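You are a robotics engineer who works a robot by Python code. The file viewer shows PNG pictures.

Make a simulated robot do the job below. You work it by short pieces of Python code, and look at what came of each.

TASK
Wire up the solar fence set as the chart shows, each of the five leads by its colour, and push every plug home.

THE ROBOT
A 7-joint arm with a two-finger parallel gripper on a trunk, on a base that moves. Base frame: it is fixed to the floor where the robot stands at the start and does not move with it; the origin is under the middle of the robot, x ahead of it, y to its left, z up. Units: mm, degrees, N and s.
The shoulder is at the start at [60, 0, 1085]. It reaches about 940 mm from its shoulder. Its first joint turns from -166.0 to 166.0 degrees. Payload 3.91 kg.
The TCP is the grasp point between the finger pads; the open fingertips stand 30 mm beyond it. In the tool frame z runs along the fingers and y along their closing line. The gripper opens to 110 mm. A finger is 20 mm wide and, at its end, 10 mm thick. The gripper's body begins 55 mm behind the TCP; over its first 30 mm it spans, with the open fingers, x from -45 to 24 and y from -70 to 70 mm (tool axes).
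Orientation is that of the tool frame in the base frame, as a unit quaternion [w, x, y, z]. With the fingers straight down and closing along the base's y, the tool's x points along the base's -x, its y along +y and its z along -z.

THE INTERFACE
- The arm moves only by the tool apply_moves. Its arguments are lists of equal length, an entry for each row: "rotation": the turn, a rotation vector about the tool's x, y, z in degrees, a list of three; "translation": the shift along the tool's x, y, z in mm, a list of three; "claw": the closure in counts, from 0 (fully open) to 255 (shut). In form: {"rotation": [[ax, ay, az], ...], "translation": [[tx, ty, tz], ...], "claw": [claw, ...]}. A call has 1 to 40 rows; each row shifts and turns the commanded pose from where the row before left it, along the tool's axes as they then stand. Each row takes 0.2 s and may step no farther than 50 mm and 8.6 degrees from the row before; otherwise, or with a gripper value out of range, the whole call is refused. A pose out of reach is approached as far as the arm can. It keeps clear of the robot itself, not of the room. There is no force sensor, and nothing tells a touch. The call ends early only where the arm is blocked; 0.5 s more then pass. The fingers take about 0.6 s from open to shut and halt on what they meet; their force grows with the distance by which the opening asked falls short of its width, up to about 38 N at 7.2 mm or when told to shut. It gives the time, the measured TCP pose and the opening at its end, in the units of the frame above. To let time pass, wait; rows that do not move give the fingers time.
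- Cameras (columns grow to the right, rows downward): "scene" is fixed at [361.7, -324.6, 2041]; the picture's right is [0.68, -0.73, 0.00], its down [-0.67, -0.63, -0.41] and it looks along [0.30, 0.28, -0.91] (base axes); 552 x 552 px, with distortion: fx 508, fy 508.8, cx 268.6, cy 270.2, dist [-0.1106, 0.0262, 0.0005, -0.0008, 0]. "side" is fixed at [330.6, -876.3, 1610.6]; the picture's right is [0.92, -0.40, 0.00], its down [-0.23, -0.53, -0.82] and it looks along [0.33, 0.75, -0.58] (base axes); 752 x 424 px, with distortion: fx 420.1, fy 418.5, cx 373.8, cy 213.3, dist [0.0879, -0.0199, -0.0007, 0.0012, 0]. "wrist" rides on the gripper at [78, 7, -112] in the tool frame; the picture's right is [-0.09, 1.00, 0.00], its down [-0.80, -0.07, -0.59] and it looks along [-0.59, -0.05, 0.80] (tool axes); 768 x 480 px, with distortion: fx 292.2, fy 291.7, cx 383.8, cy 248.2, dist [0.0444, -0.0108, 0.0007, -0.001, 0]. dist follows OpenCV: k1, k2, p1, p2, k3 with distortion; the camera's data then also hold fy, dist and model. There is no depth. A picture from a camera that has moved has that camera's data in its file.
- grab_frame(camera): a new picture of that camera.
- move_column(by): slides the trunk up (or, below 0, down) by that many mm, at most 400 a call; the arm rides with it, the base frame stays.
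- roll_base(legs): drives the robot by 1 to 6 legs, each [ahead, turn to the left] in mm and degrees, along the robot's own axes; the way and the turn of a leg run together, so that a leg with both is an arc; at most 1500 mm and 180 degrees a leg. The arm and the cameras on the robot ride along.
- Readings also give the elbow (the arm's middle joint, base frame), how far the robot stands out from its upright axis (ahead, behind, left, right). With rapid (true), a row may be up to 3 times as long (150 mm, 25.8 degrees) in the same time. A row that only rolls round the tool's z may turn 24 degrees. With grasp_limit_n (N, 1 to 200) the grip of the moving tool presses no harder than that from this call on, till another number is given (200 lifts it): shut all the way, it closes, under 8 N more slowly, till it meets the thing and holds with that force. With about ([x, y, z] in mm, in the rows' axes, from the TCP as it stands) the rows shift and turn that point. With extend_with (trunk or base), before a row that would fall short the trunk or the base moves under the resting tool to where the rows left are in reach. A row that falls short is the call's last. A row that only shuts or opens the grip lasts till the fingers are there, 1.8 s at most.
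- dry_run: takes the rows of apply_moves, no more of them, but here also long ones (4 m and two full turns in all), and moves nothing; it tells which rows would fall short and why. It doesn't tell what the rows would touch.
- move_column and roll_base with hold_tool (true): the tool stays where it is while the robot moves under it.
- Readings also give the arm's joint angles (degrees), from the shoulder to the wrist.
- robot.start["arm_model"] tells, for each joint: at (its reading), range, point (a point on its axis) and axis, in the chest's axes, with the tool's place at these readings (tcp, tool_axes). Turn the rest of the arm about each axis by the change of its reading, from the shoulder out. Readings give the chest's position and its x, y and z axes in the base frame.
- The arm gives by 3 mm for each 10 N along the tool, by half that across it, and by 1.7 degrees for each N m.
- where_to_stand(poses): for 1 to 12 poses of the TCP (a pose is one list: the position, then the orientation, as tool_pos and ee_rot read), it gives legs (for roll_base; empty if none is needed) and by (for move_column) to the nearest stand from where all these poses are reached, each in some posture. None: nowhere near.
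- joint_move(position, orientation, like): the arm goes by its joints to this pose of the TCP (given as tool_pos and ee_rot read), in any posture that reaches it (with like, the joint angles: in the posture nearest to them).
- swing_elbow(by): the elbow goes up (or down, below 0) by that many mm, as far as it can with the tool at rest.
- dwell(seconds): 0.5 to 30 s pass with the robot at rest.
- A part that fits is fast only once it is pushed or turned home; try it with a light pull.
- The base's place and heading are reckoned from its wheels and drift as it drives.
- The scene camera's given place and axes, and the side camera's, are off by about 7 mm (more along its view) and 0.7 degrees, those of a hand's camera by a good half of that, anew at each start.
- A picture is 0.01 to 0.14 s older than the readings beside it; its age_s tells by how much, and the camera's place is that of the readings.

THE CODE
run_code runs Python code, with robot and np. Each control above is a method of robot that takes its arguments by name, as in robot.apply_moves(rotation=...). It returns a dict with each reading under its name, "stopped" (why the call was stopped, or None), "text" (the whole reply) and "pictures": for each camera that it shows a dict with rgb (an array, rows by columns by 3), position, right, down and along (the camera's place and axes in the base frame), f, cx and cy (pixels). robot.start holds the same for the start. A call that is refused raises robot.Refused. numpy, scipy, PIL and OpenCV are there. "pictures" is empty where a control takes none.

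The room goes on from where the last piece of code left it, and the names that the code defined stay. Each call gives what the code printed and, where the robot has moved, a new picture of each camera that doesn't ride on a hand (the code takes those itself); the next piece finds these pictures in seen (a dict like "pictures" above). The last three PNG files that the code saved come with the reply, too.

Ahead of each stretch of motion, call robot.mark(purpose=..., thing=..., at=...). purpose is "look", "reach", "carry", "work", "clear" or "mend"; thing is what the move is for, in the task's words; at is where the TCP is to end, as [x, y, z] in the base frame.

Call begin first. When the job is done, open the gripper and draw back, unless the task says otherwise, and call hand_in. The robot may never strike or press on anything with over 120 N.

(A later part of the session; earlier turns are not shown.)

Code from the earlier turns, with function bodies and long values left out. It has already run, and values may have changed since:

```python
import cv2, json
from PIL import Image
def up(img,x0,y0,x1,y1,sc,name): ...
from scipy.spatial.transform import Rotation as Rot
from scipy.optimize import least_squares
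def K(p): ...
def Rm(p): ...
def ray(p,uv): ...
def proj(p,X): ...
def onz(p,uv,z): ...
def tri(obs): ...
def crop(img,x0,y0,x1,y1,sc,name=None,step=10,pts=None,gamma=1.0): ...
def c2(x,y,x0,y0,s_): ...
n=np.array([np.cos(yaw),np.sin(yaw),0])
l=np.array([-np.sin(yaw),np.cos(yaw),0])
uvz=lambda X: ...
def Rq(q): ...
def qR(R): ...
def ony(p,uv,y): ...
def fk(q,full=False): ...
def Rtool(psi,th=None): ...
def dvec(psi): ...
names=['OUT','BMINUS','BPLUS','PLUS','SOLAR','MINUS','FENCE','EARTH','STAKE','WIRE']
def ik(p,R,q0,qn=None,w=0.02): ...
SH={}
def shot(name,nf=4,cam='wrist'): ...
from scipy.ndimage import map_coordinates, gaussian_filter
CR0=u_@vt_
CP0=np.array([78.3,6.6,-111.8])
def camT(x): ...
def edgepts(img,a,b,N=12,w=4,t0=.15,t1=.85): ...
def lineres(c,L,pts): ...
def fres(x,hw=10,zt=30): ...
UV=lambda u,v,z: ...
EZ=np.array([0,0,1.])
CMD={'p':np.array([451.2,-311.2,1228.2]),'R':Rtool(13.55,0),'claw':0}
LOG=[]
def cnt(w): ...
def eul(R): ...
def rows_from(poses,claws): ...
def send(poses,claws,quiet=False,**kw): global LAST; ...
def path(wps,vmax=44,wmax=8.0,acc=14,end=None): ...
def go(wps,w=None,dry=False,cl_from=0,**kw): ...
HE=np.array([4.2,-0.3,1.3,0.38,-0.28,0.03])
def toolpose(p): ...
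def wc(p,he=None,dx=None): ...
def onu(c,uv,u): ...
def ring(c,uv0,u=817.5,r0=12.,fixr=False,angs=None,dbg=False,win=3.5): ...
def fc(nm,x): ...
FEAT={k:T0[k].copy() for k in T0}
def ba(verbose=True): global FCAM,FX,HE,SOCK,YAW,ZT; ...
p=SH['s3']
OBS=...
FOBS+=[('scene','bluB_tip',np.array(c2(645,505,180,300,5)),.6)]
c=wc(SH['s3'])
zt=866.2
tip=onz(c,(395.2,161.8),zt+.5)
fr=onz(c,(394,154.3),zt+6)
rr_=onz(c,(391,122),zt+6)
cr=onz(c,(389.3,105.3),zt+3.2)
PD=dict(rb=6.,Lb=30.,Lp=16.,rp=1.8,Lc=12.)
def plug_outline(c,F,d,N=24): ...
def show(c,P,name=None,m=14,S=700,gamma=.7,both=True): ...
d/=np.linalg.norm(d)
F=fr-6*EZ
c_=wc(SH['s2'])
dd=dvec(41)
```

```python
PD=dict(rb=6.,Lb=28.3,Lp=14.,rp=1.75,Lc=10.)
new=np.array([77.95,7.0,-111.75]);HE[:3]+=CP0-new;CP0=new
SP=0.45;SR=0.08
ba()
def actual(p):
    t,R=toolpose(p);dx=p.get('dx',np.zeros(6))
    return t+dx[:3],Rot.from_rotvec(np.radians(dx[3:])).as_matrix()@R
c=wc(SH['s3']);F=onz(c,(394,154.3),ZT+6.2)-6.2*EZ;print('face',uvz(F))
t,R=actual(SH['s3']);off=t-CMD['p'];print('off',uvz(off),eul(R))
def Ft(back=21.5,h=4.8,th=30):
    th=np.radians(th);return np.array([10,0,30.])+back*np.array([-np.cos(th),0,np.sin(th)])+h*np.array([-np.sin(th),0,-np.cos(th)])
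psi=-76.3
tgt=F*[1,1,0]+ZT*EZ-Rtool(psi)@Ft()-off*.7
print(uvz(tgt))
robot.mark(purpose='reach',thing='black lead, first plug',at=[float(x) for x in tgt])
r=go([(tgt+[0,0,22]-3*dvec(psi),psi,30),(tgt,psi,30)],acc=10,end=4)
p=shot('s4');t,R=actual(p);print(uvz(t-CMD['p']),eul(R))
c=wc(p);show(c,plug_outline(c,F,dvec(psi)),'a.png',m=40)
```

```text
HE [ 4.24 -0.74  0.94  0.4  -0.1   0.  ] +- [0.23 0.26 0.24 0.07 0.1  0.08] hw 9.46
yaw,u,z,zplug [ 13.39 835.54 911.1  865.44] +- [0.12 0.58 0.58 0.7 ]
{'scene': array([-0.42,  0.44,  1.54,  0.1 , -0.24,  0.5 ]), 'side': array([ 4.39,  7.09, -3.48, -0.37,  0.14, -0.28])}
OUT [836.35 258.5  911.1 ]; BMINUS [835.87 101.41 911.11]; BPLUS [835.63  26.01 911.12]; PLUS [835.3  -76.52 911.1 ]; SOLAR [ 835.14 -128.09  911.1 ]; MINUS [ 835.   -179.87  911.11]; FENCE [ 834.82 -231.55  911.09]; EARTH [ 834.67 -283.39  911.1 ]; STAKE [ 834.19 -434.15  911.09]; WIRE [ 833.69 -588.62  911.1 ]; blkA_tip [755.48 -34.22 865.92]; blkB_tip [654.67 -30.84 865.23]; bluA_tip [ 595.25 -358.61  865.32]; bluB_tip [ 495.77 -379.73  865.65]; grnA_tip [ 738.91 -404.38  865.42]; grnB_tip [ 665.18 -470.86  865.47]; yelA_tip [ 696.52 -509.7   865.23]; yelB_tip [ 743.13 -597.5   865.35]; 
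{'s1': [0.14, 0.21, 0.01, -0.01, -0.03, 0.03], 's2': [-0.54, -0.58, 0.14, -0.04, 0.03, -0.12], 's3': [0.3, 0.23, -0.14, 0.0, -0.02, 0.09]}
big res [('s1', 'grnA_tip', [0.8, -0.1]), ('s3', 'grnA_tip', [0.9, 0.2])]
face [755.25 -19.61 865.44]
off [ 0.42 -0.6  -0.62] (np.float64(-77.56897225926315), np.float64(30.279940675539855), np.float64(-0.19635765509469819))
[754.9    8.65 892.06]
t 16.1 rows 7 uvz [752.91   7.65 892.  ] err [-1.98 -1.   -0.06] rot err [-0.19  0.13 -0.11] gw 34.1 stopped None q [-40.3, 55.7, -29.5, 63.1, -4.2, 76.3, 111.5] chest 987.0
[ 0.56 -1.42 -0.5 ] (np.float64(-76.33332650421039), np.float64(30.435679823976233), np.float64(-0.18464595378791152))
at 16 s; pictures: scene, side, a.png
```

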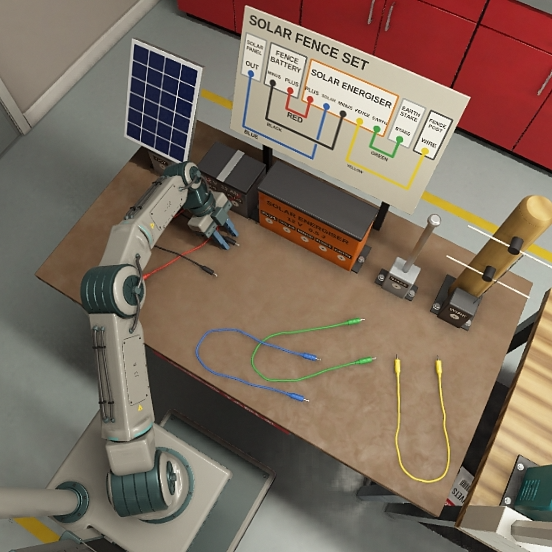

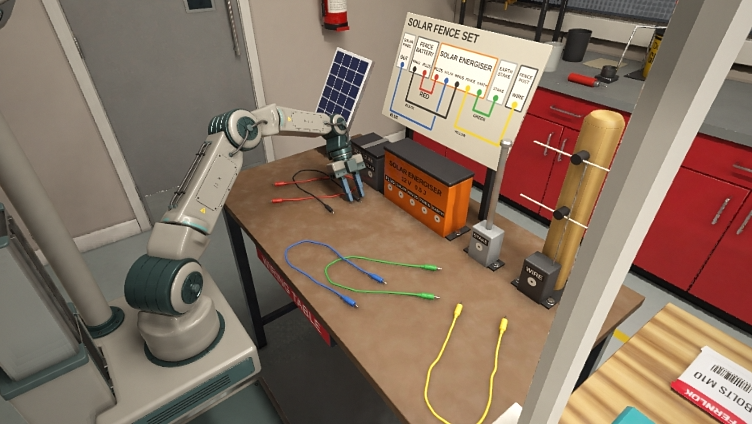

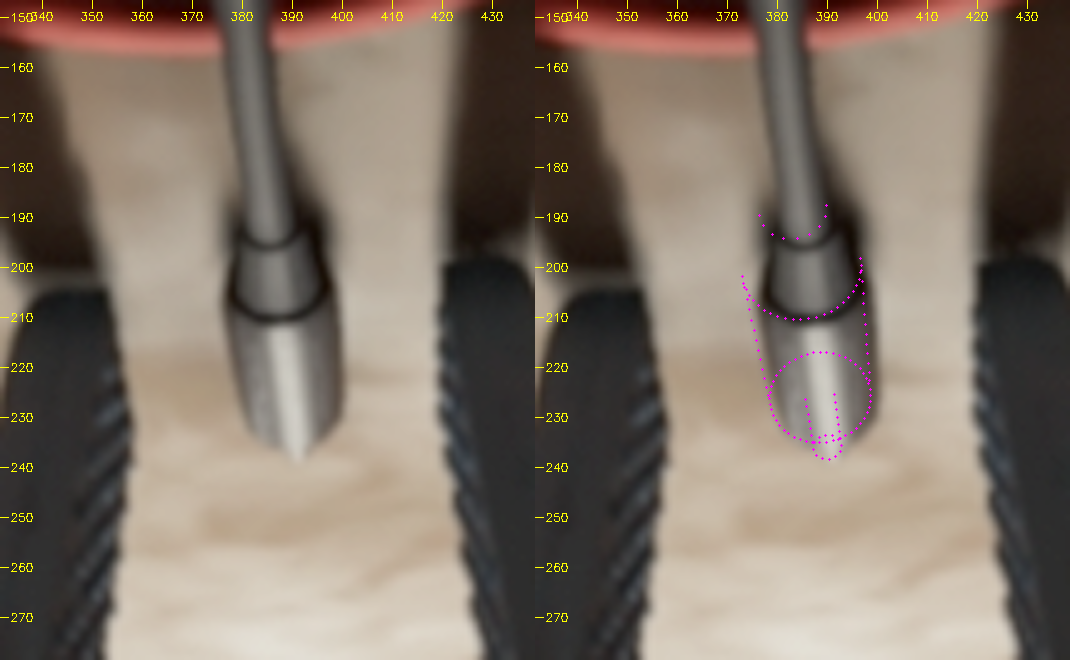

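```python
def grip(w=None,c=None,**kw):
    c=cnt(w) if c is None else c
    return send([(CMD['p'],CMD['R'])],[c],**kw)
r=grip(c=255)
p=shot('s5');t,R=actual(p);print(uvz(t-CMD['p']),eul(R))
c=camT(HE);c['rgb']=p['rgb'];dt=np.array([-np.cos(np.radians(30)),0,.5]);et=np.array([-.5,0,-np.cos(np.radians(30))])
show(c,plug_outline(c,Ft(),dt),'a.png',m=25)
```

```text
t 16.6 rows 1 uvz [752.98   7.95 891.9 ] err [-1.91 -0.71 -0.16] rot err [-0.19  0.13 -0.11] gw 11.4 stopped None q [-40.4, 55.8, -29.5, 63.0, -4.2, 76.3, 111.5] chest 987.0
[ 0.63 -1.13 -0.69] (np.float64(-76.33998129460494), np.float64(30.444131395938253), np.float64(-0.17228795989341472))
at 17 s; pictures: scene, side, a.png
```

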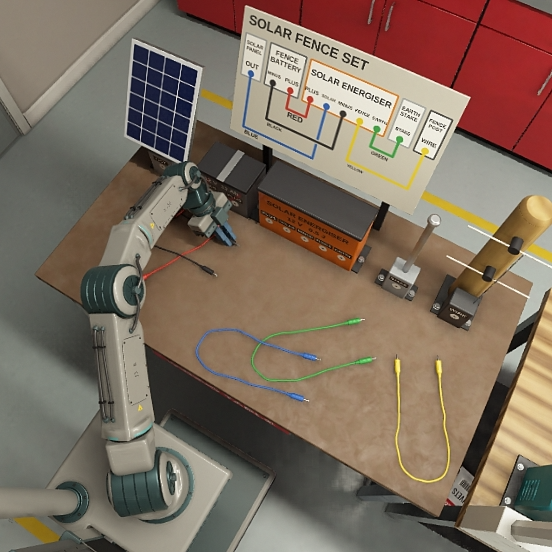

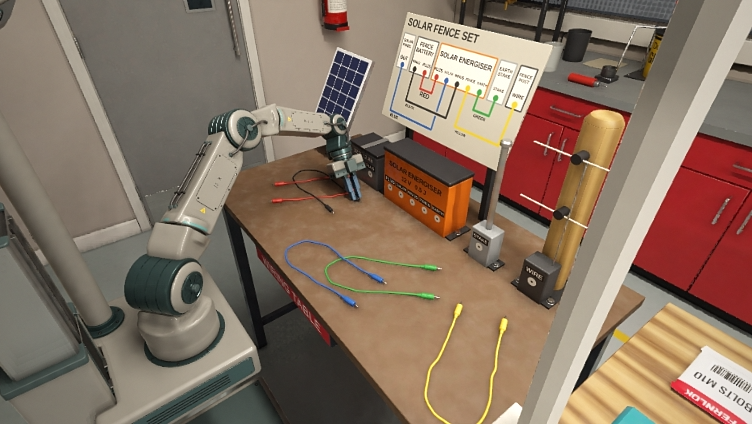

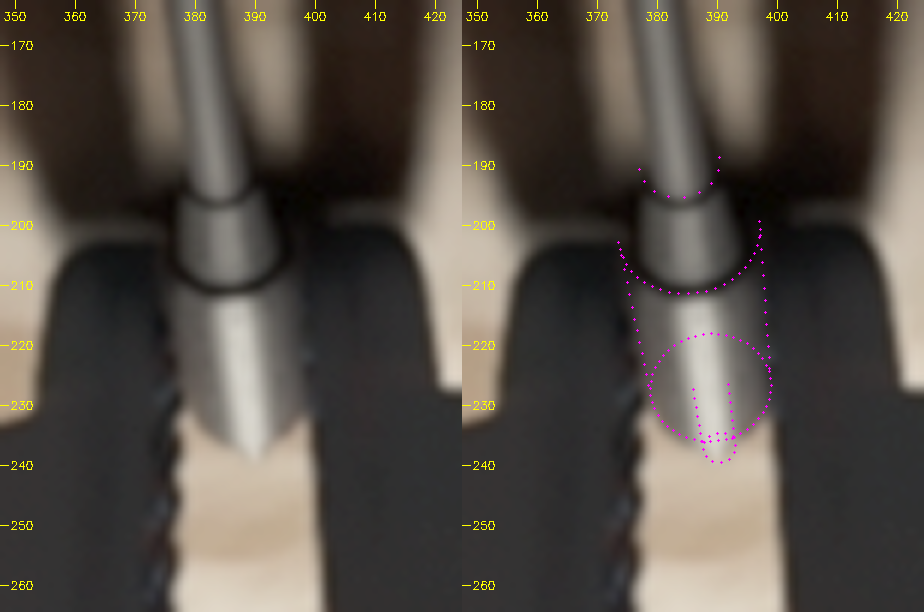

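```python
PSI=13.4
def tcp_for(Fw,Ftool,psi=None): return Fw-Rtool(PSI if psi is None else psi)@Ftool
FT=Ft()
pre=tcp_for(FEAT['BMINUS']-dvec(PSI)*25,FT)
wp=[(CMD['p']+[0,0,28]-4*n+6*l,-68,30),(UV(752,70,940),-18,30),(pre,PSI,30)]
go(wp,dry=True)
robot.mark(purpose='carry',thing='black lead to battery MINUS',at=[float(x) for x in pre])
r=go(wp,end=8)
p=shot('s6');t,R=actual(p);print(uvz(t-CMD['p']),eul(R))
c=camT(HE);c['rgb']=p['rgb']
show(c,np.r_[plug_outline(c,FT,dt),[proj(wc(p),FEAT['BMINUS'])]],'a.png',m=30)
crop(p['rgb'],0,0,768,480,2,'b.png',step=50,pts=proj(wc(p),[FEAT[k] for k in names[:7]]))
```

```text
15 every row is in reach
t 20.3 rows 16 uvz [783.34 101.74 936.5 ] err [ 0.31  0.18 -0.79] rot err [-0.09  0.15 -0.12] gw 11.4 stopped None q [-31.9, 38.6, -5.7, 82.3, -18.5, 34.0, 41.3] chest 987.0
[ 1.34 -1.01 -1.13] (np.float64(13.452505455668708), np.float64(30.107400337771598), np.float64(-0.23729035055683909))
at 20 s; pictures: scene, side, a.png, b.png
```

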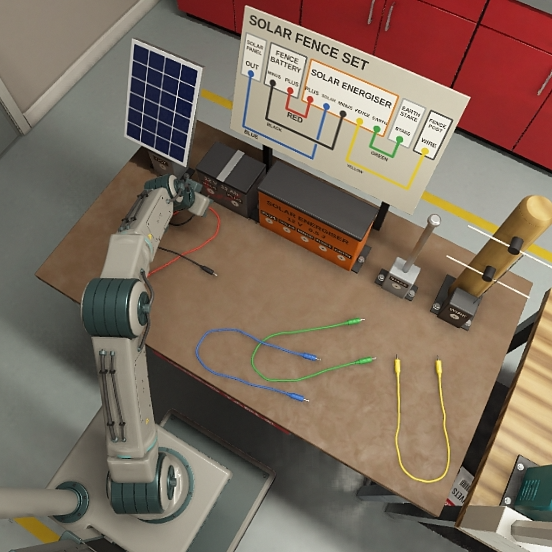

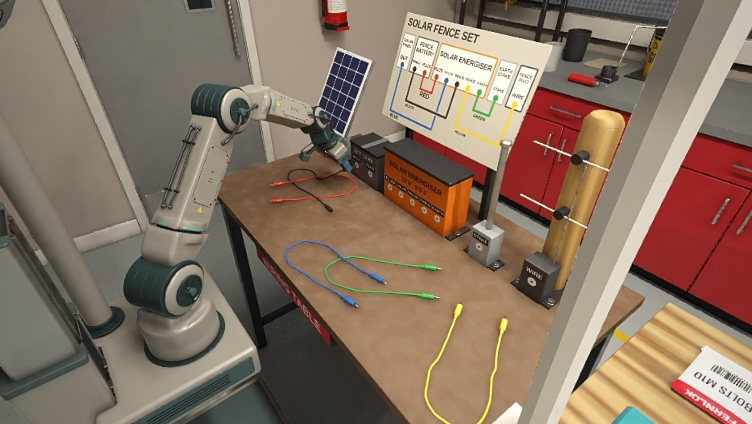

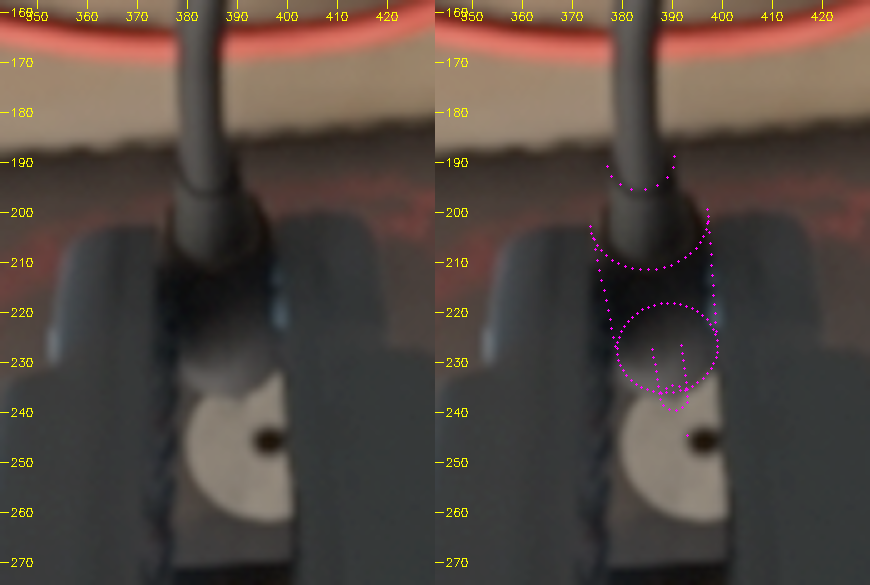

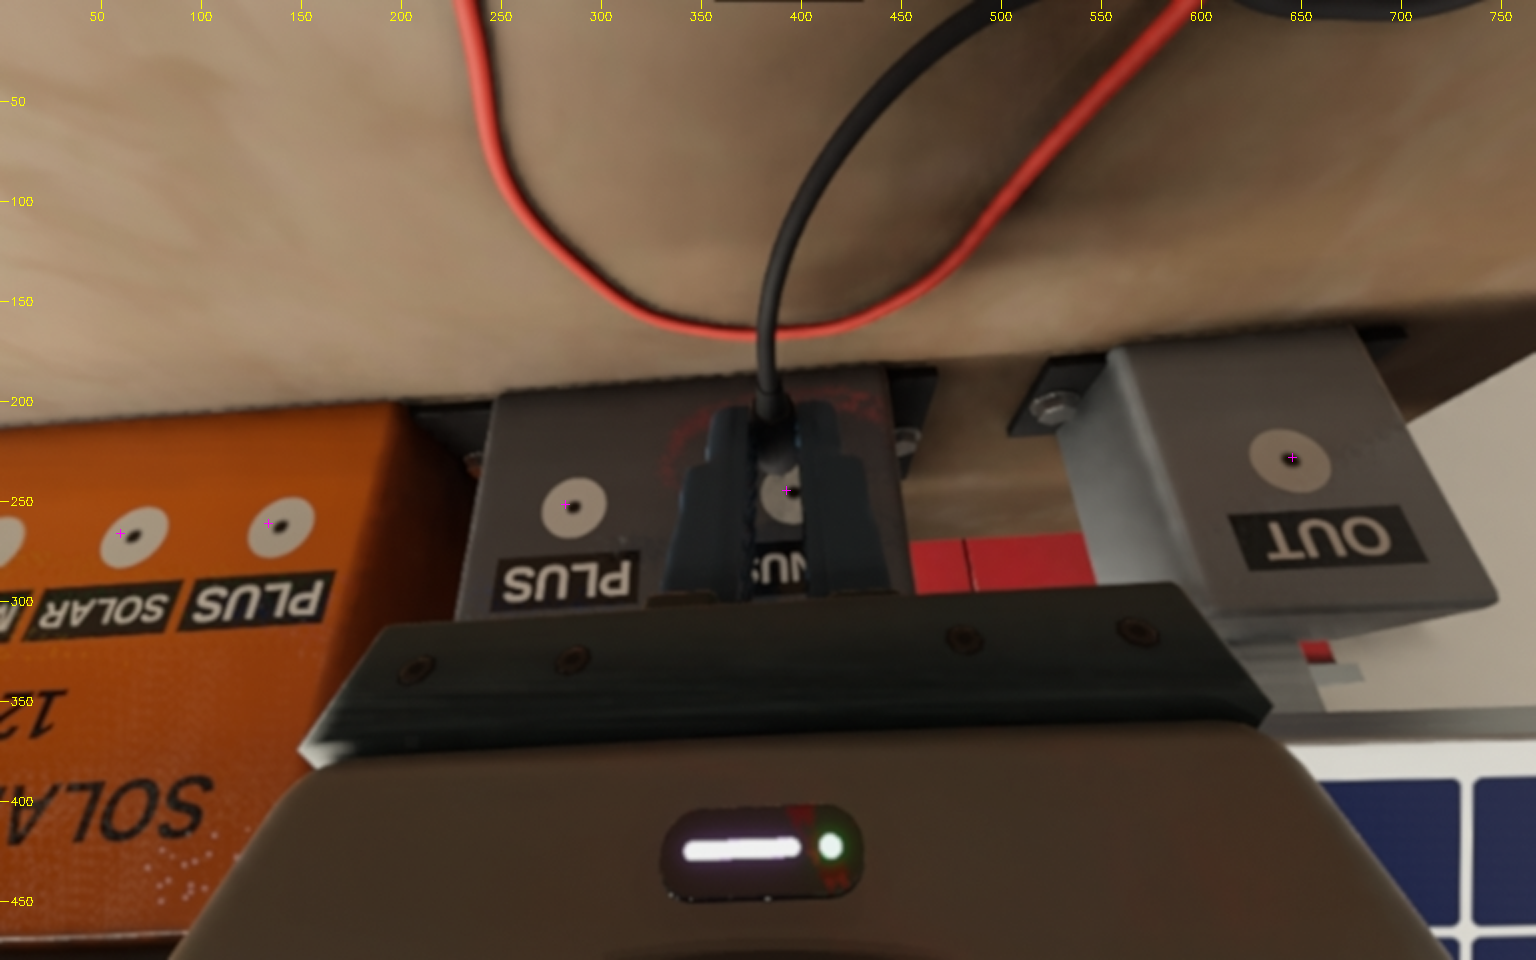

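```python
SH['s1']['cmd']=np.array([451.2,-311.2,1228.2])
for k,i in zip(['s2','s3','s4','s5','s6'],range(5)): SH[k]['cmd']=LOG[i][1]
_shot=shot
def shot(name,nf=4,cam='wrist'):
    p=_shot(name,nf,cam);p['cmd']=CMD['p'].copy();p['cmdR']=CMD['R'].copy();return p
def toolpose(p):
    R=Rm(p).T@CR0;t=np.array(p['position'])-R@CP0
    return (t+p['tp']+2*p['cmd'])/4,R
def hole(c,uv0,u=835.,rad=4.2):
    g=c['rgb'].astype(float).mean(2);X=onu(c,uv0,u)
    for it in range(4):
        a,b=np.meshgrid(np.arange(-rad,rad+.01,.15),np.arange(-rad,rad+.01,.15));m=a*a+b*b<rad*rad;a=a[m];b=b[m]
        uv=proj(c,X+a[:,None]*l+b[:,None]*EZ);v=map_coordinates(g,[uv[:,1],uv[:,0]],order=3)
        hi=np.percentile(v,80);lo=v.min();w=np.clip((hi+lo)/2-v,0,None)*(a*a+b*b<7.5)
        X=X+(w@a*l+w@b*EZ)/w.sum()
    return proj(c,X),X
p=SH['s6'];c=wc(p)
for k,v in {'BPLUS':(574,508),'PLUS':(281,527),'SOLAR':(134,537),'OUT':(1291,459)}.items():
    o=ring(c,c2(*v,0,0,2),u=835.5,r0=11,win=2.5);h=hole(c,o[0]);print(k,o[0],uvz(o[1]),o[2].round(2),o[3].round(2),'hole',h[0]-o[0]);OBS.append(('s6',k,o[0],.2))
o=ring(c,(396.4,245.7),u=835.5,r0=11,win=1.5,angs=np.arange(88,200,5));h=hole(c,(396.4,245.7));print(o,h)
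OBS.append(('s6','BMINUS',h[0],.3))
SP=0.5;SR=0.1
ba()
```

```text
BPLUS [286.6  253.22] [835.5   29.68 912.71] 11.03 0.03 hole [-0.1  -0.05]
PLUS [140.2  262.96] [835.5  -71.92 912.73] 11.1 0.03 hole [-0.33  0.01]
SOLAR [ 66.81 267.92] [ 835.5  -123.38  912.78] 11.13 0.04 hole [-0.42 -0.08]
OUT [644.36 229.62] [835.5  258.21 912.61] 10.87 0.04 hole [ 0.55 -0.08]
(array([396.58, 245.67]), array([787.63, 297.72, 912.49]), np.float64(11.263777954916947), np.float64(0.03841516677445789)) (array([397.37, 245.69]), array([787.02, 298.12, 912.77]))
HE [ 4.37 -0.82  0.88  0.33 -0.14  0.03] +- [0.25 0.27 0.25 0.07 0.11 0.08] hw 9.42
yaw,u,z,zplug [ 13.32 836.91 911.05 865.21] +- [0.12 0.71 0.55 0.71]
{'scene': array([-0.48, -0.32,  2.34,  0.17, -0.25,  0.47]), 'side': array([ 4.29,  6.84, -3.84, -0.33,  0.12, -0.31])}
OUT [838.06 259.38 911.07]; BMINUS [837.42 103.04 910.99]; BPLUS [836.97  26.87 911.09]; PLUS [836.6  -75.85 911.05]; SOLAR [ 836.37 -127.63  911.07]; MINUS [ 836.15 -179.52  911.06]; FENCE [ 835.9  -231.28  911.04]; EARTH [ 835.69 -283.19  911.05]; STAKE [ 835.04 -434.03  911.04]; WIRE [ 834.36 -588.51  911.04]; blkA_tip [756.55 -33.45 865.7 ]; blkB_tip [655.63 -29.98 865.01]; bluA_tip [ 595.98 -358.2   865.08]; bluB_tip [ 496.43 -379.31  865.38]; grnA_tip [ 739.73 -404.17  865.22]; grnB_tip [ 665.82 -470.58  865.24]; yelA_tip [ 697.2  -509.46  864.99]; yelB_tip [ 743.87 -597.33  865.08]; 
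{'s1': [0.21, 0.29, 0.02, -0.03, -0.06, 0.03], 's2': [-0.61, -0.13, 0.81, -0.01, 0.0, -0.11], 's3': [1.21, 0.78, -0.2, 0.04, -0.03, 0.11], 's6': [-0.43, -1.95, -0.44, 0.05, 0.04, -0.03]}
big res [('s1', 'grnA_tip', [0.7, -0.1])]
at 20 s; pictures: none, as the robot has not moved
```

```python
OBS[-1]=('s6','BMINUS',np.array([396.58,245.67]),.25)
SP=0.9
ba(False);print(HE,YAW)
def tcam(p):
    c=camT(HE);c['rgb']=p['rgb'];return c
def hv(X): # tool-frame point -> (ahead of the low finger corner, left, above it)
    X=X-[10,0,30];return np.array([X@dt,X[1],X@et])
def rim(p,F,angs=(-48,-42,-36,-30,30,36,42),w=2.2):
    """radial offsets (mm) of the front rim's silhouette from the model"""
    c=tcam(p);g=p['rgb'].astype(float);out=[]
    for a in angs:
        e=np.cos(np.radians(a))*et+np.sin(np.radians(a))*np.array([0,1,0]);rs=np.arange(6-w,6+w+.01,.05)
        uv=proj(c,F+rs[:,None]*e);pr=np.array([gaussian_filter(map_coordinates(g[...,ch],[uv[:,1],uv[:,0]],order=3),3) for ch in range(3)])
        gr=np.linalg.norm(np.gradient(pr,axis=1),axis=0);i=gr.argmax();ww=np.clip(gr-.6*gr[i],0,None)*(abs(np.arange(len(rs))-i)<16)
        out.append(rs@ww/ww.sum()-6)
    return np.array(out)
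for k in('s5','s6'): print(k,rim(SH[k],FT,(-50,-42,-35,-28,-20,0,20,28,35,42,50)))
def sock_t(sn,k):
    t,R=actual(SH[sn]);return R.T@(FEAT[k]-t),R.T@dvec(YAW)
S_,nt=sock_t('s6','BMINUS');print('socket',hv(S_),'axis',nt@dt,np.degrees(nt[1]),np.degrees(nt@et))
c=tcam(SH['s6']);print(proj(c,S_))
im=[show(tcam(SH[k]),plug_outline(c,FT,dt),m=10,S=900,gamma=.6) for k in('s5','s6')]
Image.fromarray(im[0]).save('a.png');Image.fromarray(im[1]).save('b.png')
```

```text
[ 4.35 -0.77  0.98  0.35 -0.15  0.04] 13.308654847469022
s5 [0.54 0.67 0.72 0.9  1.15 1.5  1.13 0.81 0.71 0.49 1.7 ]
s6 [1.11 0.88 0.92 1.71 1.02 0.94 0.6  0.55 0.47 0.34 1.66]
socket [48.77  3.36  5.36] axis 0.9999965054750373 -0.11537505120686174 -0.09814405199455338
[396.5 245.8]
at 20 s; pictures: a.png, b.png
```

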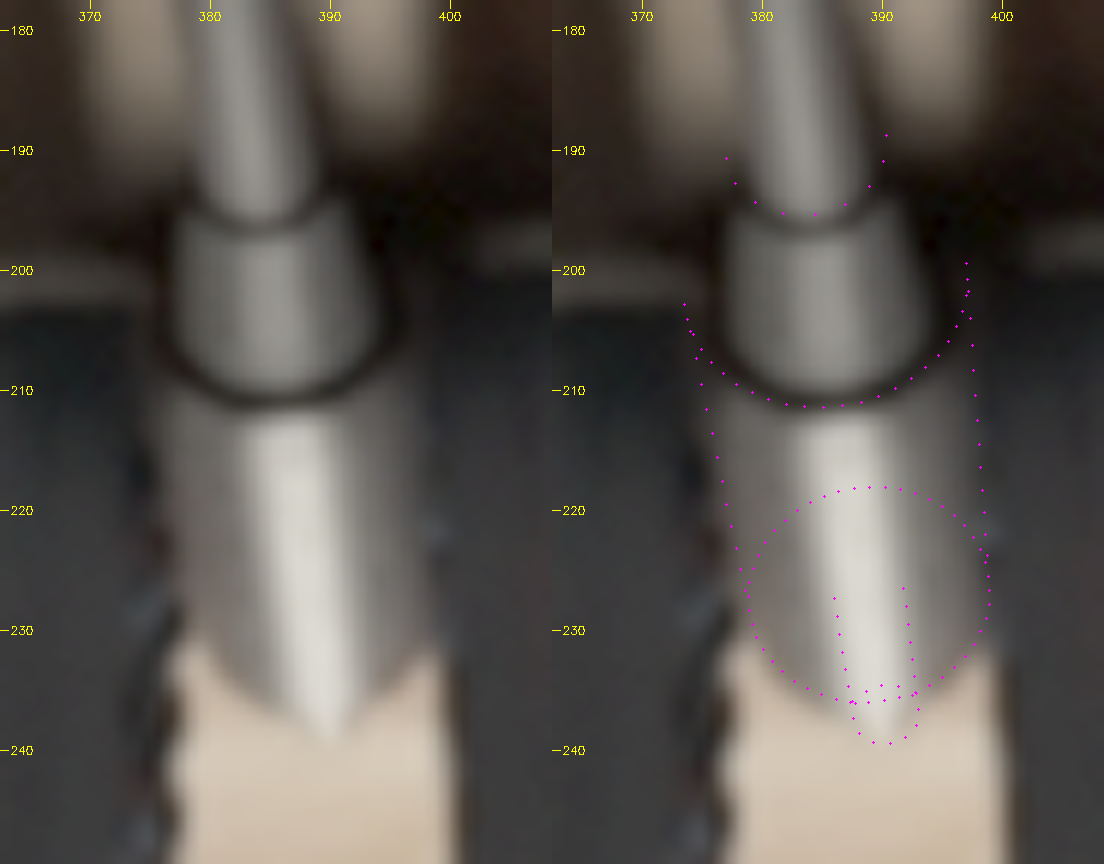

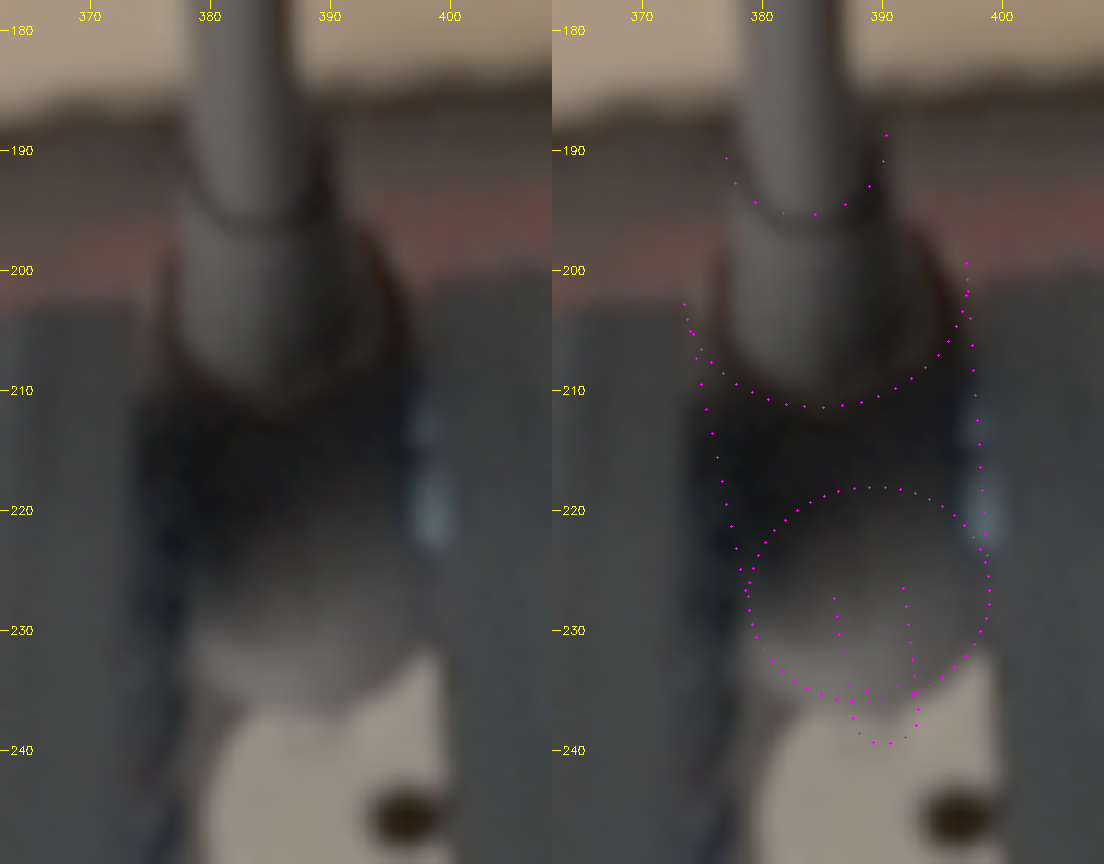

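```python
FT=Ft(22.2,5.0)+[0,-.1,0]
D=CMD['R']@(S_-FT);print(uvz(D))
HOME=CMD['p']+D
nP=dvec(PSI)
robot.mark(purpose='carry',thing='black plug into battery MINUS',at=[float(x) for x in HOME])
def line(ps,claw=None,**kw): return send([(p_,CMD['R']) for p_ in ps],[CMD['claw'] if claw is None else claw]*len(ps),**kw)
r=line([HOME-nP*21,HOME-nP*16.5])
p=shot('s7');c=wc(p)
def addrings(sn,keys,sg=.2,r0=11.1):
    p=SH[sn];c=wc(p)
    for k in keys:
        uv=proj(c,FEAT[k])
        if not(12<uv[0]<756 and 12<uv[1]<285): print(k,'out of view');continue
        o=ring(c,uv,u=FEAT[k]@n,r0=r0,win=4)
        if o is not None: o=ring(c,o[0],u=FEAT[k]@n,r0=r0,win=2.5)
        if o is None or o[3]>.15 or abs(o[2]-r0)>.6: print(k,'bad',o);continue
        print(k,o[0],'d',o[0]-uv,'r',o[2].round(2),o[3].round(2));OBS.append((sn,k,o[0],sg))
addrings('s7',['OUT','BPLUS','PLUS'])
h=hole(c,proj(c,FEAT['BMINUS']));print(h)
ba(False)
S_,nt=sock_t('s7','BMINUS');print('socket-plug',hv(S_)-hv(FT),proj(tcam(p),S_))
show(tcam(p),np.r_[plug_outline(tcam(p),FT,dt),[proj(tcam(p),S_)]],'a.png',m=16,S=900,gamma=.6);
```

```text
[26.58  3.38  0.36]
t 20.9 rows 2 uvz [792.22 101.86 936.5 ] err [-0.9  -3.14 -1.15] rot err [-0.09  0.15 -0.12] gw 11.4 stopped None q [-31.3, 40.0, -5.3, 79.4, -18.0, 35.3, 40.6] chest 987.0
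OUT [650.18 221.32] d [0.84 0.56] r 11.06 0.04
BPLUS [276.24 246.77] d [1.85 0.16] r 11.16 0.03
PLUS [123.41 257.08] d [2.25 0.02] r 11.21 0.04
(array([391.13, 240.08]), array([787.24, 297.22, 913.07]))
socket-plug [16.96  0.2  -0.57] [390.81 238.91]
at 21 s; pictures: scene, side, a.png
```

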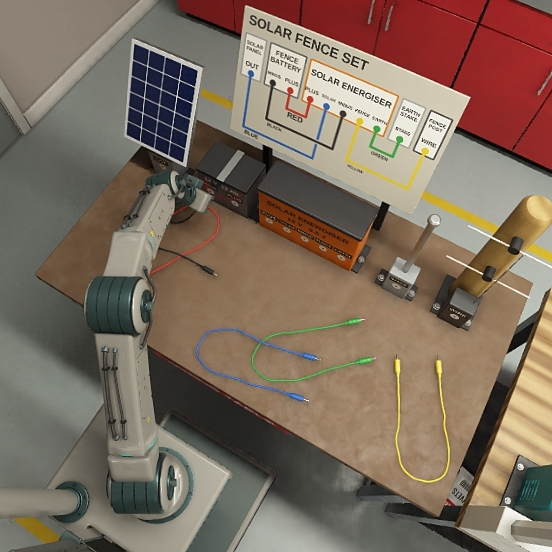

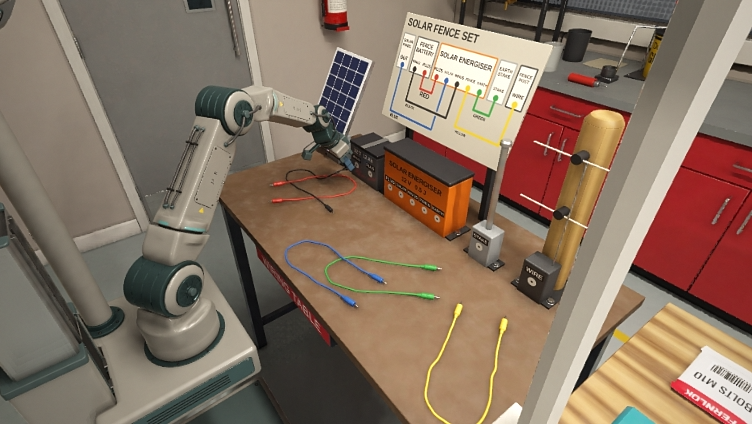

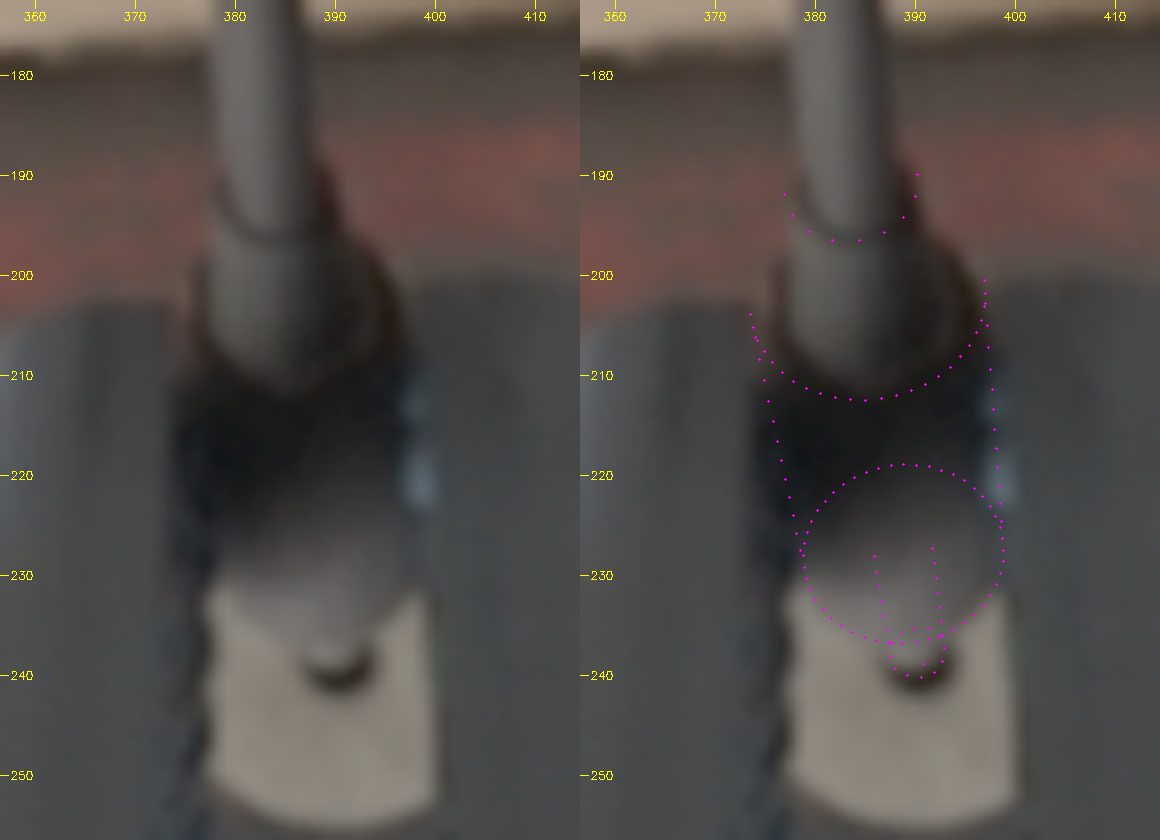

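```python
D=CMD['R']@(S_-FT);HOME=CMD['p']+D+[0,0,.15]
robot.mark(purpose='work',thing='black plug, push home in battery MINUS',at=[float(x) for x in HOME])
r=line([HOME-nP*x for x in (14.5,11.5,7.5,3.5,0,-2)])
def pnp(sn,keys,r0=11.1,verbose=True):
    """hand pose relative to the sockets from the rings in this picture"""
    p=SH[sn];p['dx']=np.zeros(6);ob=[]
    for rep in range(2):
        c=wc(p);ob=[]
        for k in keys:
            uv=proj(c,FEAT[k])
            if not(12<uv[0]<756 and 12<uv[1]<285): continue
            o=ring(c,uv,u=FEAT[k]@n,r0=r0,win=4.5 if rep==0 else 2.5)
            if o is None or o[3]>.2 or abs(o[2]-r0)>.9: continue
            ob.append((k,o[0],o[2]))
        if not ob: print('no rings');return
        f=lambda dx:np.r_[((proj(wc(p,None,dx),[FEAT[o[0]] for o in ob])-[o[1] for o in ob])/.2).ravel(),dx[:3]/2,dx[3:]/.1]
        o=least_squares(f,np.zeros(6));p['dx']=o.x
    if verbose: print('rings',[(a,round(r_,2)) for a,b,r_ in ob],'res',(o.fun[:-6]*.2).round(2),'dx',o.x)
    return ob
def report(sn,k):
    S_,nt=sock_t(sn,k);t,R=actual(SH[sn])
    print('socket-plug',hv(S_)-hv(FT),'actual-cmd',uvz(t-SH[sn]['cmd']),'eul',np.round(eul(R),2));return S_
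p=shot('s8');pnp('s8',['OUT','BPLUS','PLUS','SOLAR']);S_=report('s8','BMINUS')
show(tcam(p),np.r_[plug_outline(tcam(p),FT,dt),[proj(tcam(p),S_)]],'a.png',m=16,S=900,gamma=.6);
```

```text
t 22.7 rows 6 uvz [808.51 105.03 935.7 ] err [-3.56 -0.12 -1.53] rot err [-0.16  0.52 -0.15] gw 11.4 stopped None q [-29.9, 42.4, -4.4, 74.9, -17.2, 37.6, 38.9] chest 986.5
rings [('OUT', np.float64(11.1)), ('BPLUS', np.float64(11.2)), ('PLUS', np.float64(11.24)), ('SOLAR', np.float64(11.31))] res [-0.01 -0.03  0.04  0.   -0.06  0.03  0.02  0.  ] dx [-2.23 -1.8   0.61 -0.08 -0.02 -0.  ]
socket-plug [ 2.41 -0.13 -0.62] actual-cmd [-4.85 -1.24  0.25] eul [13.24 29.58 -0.23]
at 23 s; pictures: scene, side, a.png
```

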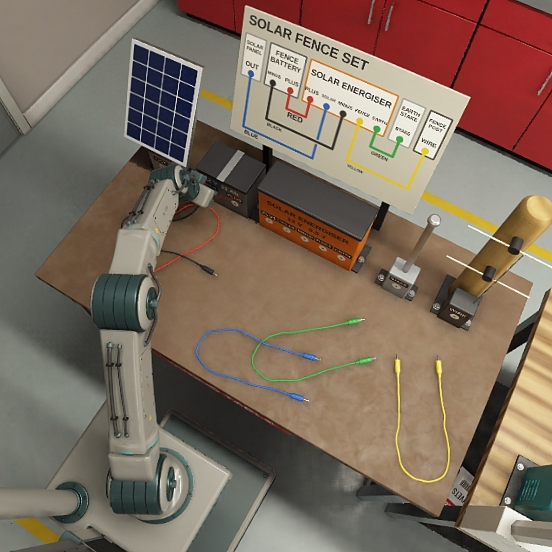

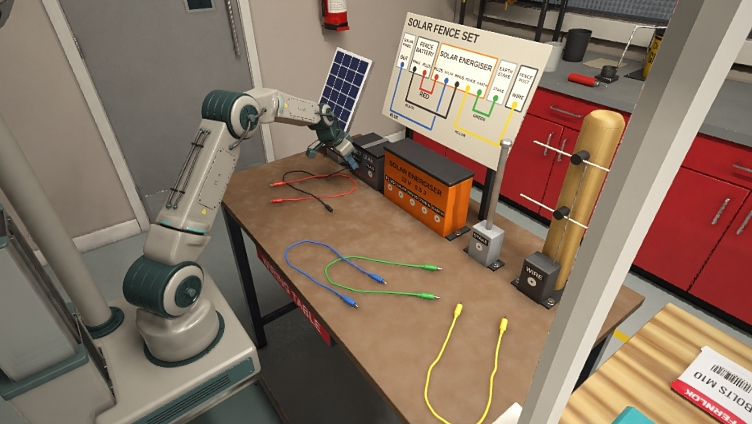

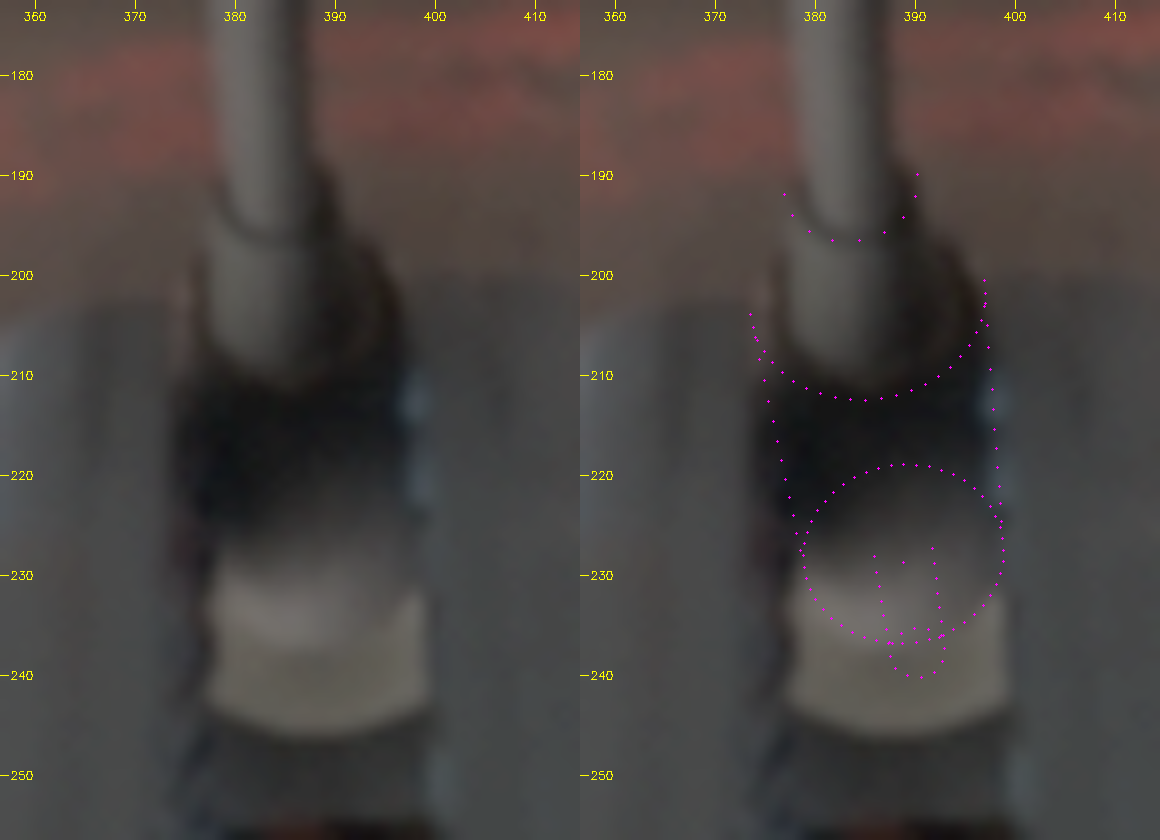

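```python
r=line([HOME-nP*x for x in (-3.5,-5)])
p=shot('s9');pnp('s9',['OUT','BPLUS','PLUS','SOLAR']);S_=report('s9','BMINUS')
show(tcam(p),np.r_[plug_outline(tcam(p),FT,dt),[proj(tcam(p),S_)]],'a.png',m=16,S=900,gamma=.6);
```

```text
t 23.2 rows 2 uvz [809.07 104.79 935.9 ] err [-6.   -0.35 -1.33] rot err [-0.16  0.52 -0.15] gw 11.4 stopped None q [-29.8, 42.6, -4.2, 74.4, -17.0, 38.0, 38.7] chest 986.5
rings [('OUT', np.float64(11.1)), ('BPLUS', np.float64(11.19)), ('PLUS', np.float64(11.24)), ('SOLAR', np.float64(11.28))] res [-0.   -0.01  0.03 -0.   -0.03 -0.   -0.01  0.01] dx [-3.8  -1.65  0.81 -0.04 -0.   -0.04]
socket-plug [ 1.44 -0.14 -0.6 ] actual-cmd [-6.83 -1.19  0.28] eul [13.21 29.49 -0.29]
at 23 s; pictures: scene, side, a.png
```

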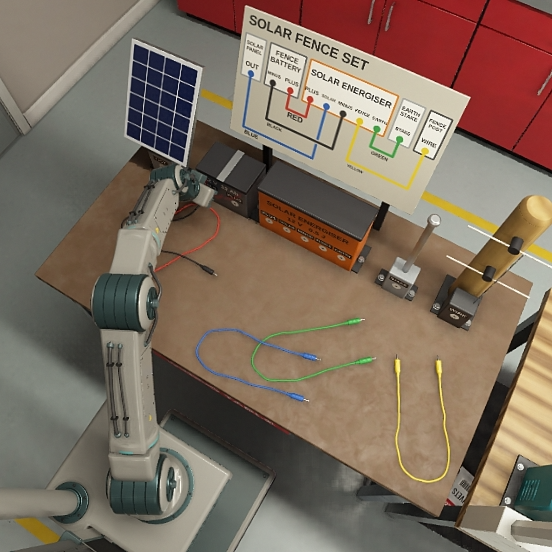

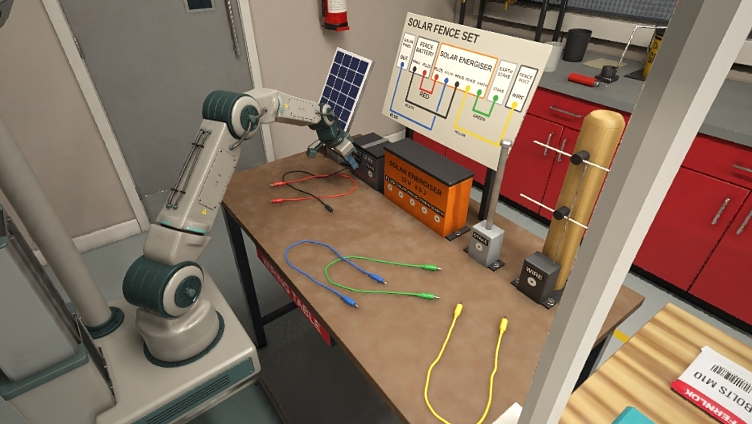

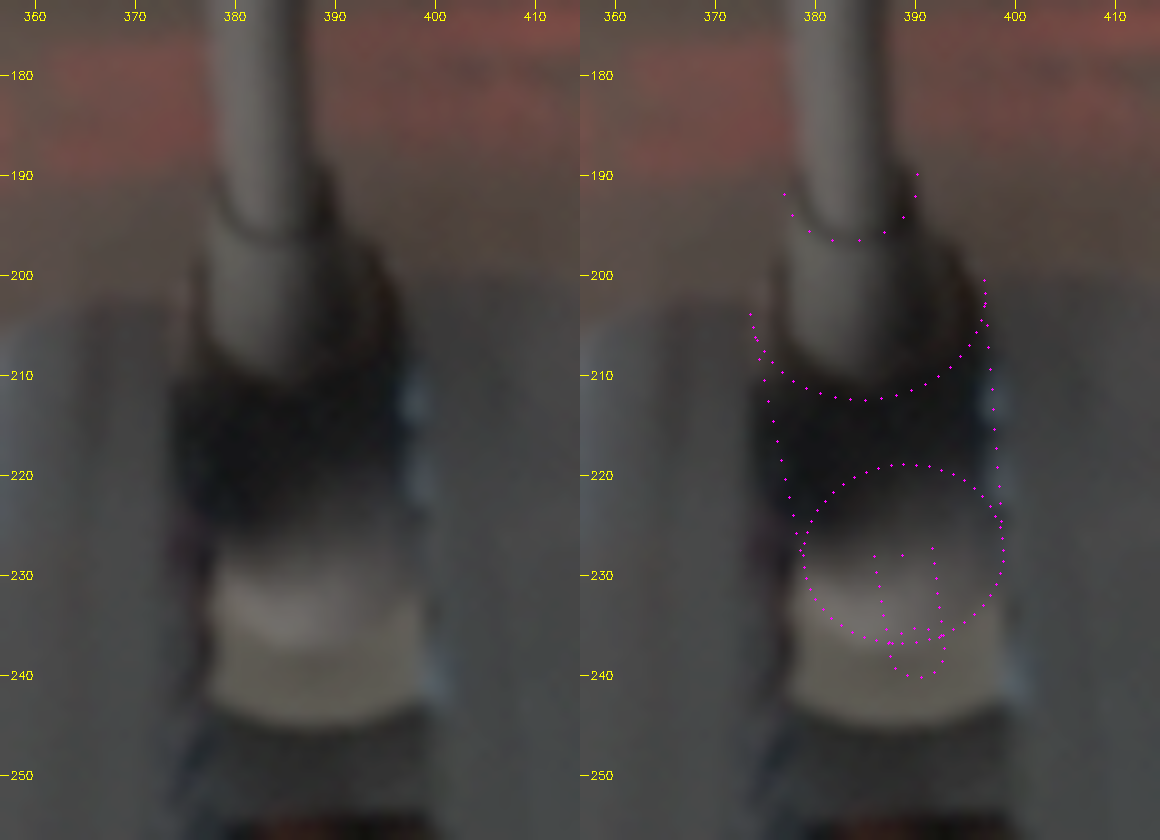

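```python
r=line([HOME-nP*x for x in (-7,)])
p=shot('s10');pnp('s10',['OUT','BPLUS','PLUS','SOLAR']);S_=report('s10','BMINUS')
def prof(p):
    g=p['rgb'].astype(float);ys=np.arange(186,262,.25);xs=383.6+(ys-196)*(388.7-383.6)/(237-196)
    return ys,np.mean([[map_coordinates(g[...,ch],[ys,xs+e],order=3) for ch in range(3)] for e in(-1.5,0,1.5)],0)
import matplotlib; matplotlib.use('Agg'); import matplotlib.pyplot as plt
plt.figure(figsize=(12,6))
for k in('s7','s8','s9','s10'):
    ys,pr=prof(SH[k]);plt.plot(ys,pr.mean(0),label=k)
plt.legend();plt.grid();plt.savefig('a.png');plt.close()
```

```text
t 23.7 rows 1 uvz [809.19 104.86 936.1 ] err [-7.88 -0.27 -1.13] rot err [-0.23  0.86 -0.17] gw 11.4 stopped None q [-29.6, 42.8, -4.1, 74.0, -16.9, 38.5, 38.5] chest 986.0
rings [('OUT', np.float64(11.11)), ('BPLUS', np.float64(11.19)), ('PLUS', np.float64(11.25)), ('SOLAR', np.float64(11.28))] res [-0.01 -0.    0.07  0.   -0.04  0.03 -0.02 -0.04] dx [-4.14 -2.06  0.93 -0.03 -0.   -0.1 ]
socket-plug [ 1.44 -0.1  -0.62] actual-cmd [-8.68 -1.21  0.46] eul [13.23 29.18 -0.33]
Traceback (most recent call last):
  File "code28", line 7, in <module>
    import matplotlib; matplotlib.use('Agg'); import matplotlib.pyplot as plt
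    ^^^^^^^^^^^^^^^^^
ModuleNotFoundError: No module named 'matplotlib'
at 24 s; pictures: scene, side
```

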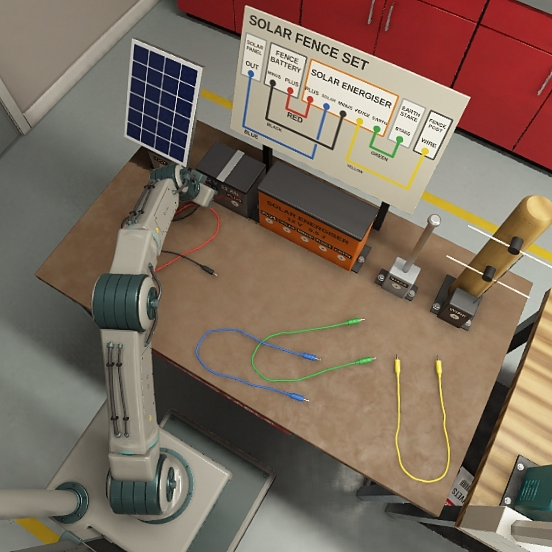

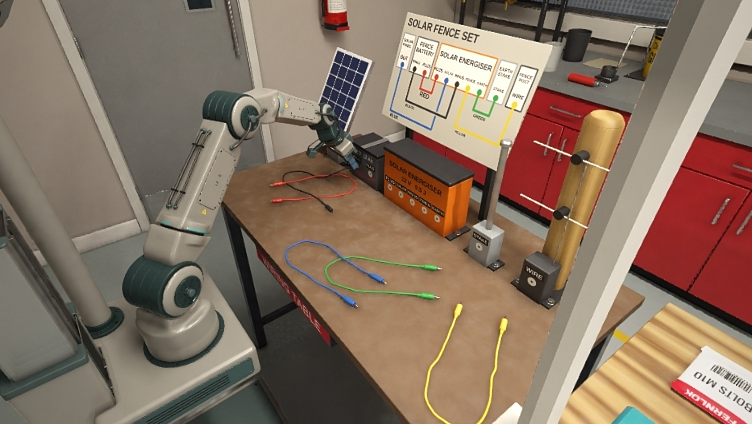

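```python
robot.mark(purpose='work',thing='black plug, light pull',at=[float(x) for x in HOME-nP*3.4])
r=line([HOME-nP*x for x in (-2,1.4,3.4)])
p=shot('s11');pnp('s11',['OUT','BPLUS','PLUS','SOLAR']);S_=report('s11','BMINUS')
ims=[crop(SH[k]['rgb'],368,185,410,258,9,gamma=.55) for k in('s8','s9','s10','s11')]
Image.fromarray(np.hstack(ims)).save('a.png')
```

```text
t 24.6 rows 3 uvz [808.81 104.55 935.5 ] err [ 2.13 -0.62 -1.73] rot err [-0.   -0.   -0.08] gw 11.4 stopped None q [-30.2, 42.0, -4.6, 75.8, -17.4, 36.6, 39.2] chest 985.9
rings [('OUT', np.float64(11.08)), ('BPLUS', np.float64(11.21)), ('PLUS', np.float64(11.26)), ('SOLAR', np.float64(11.26))] res [ 0.    0.   -0.01 -0.01 -0.02 -0.    0.02  0.01] dx [ 0.48 -0.78  0.51 -0.01 -0.    0.01]
socket-plug [ 1.44 -0.11 -0.53] actual-cmd [ 1.29 -1.4  -0.11] eul [13.35 30.08 -0.1 ]
at 25 s; pictures: scene, side, a.png
```

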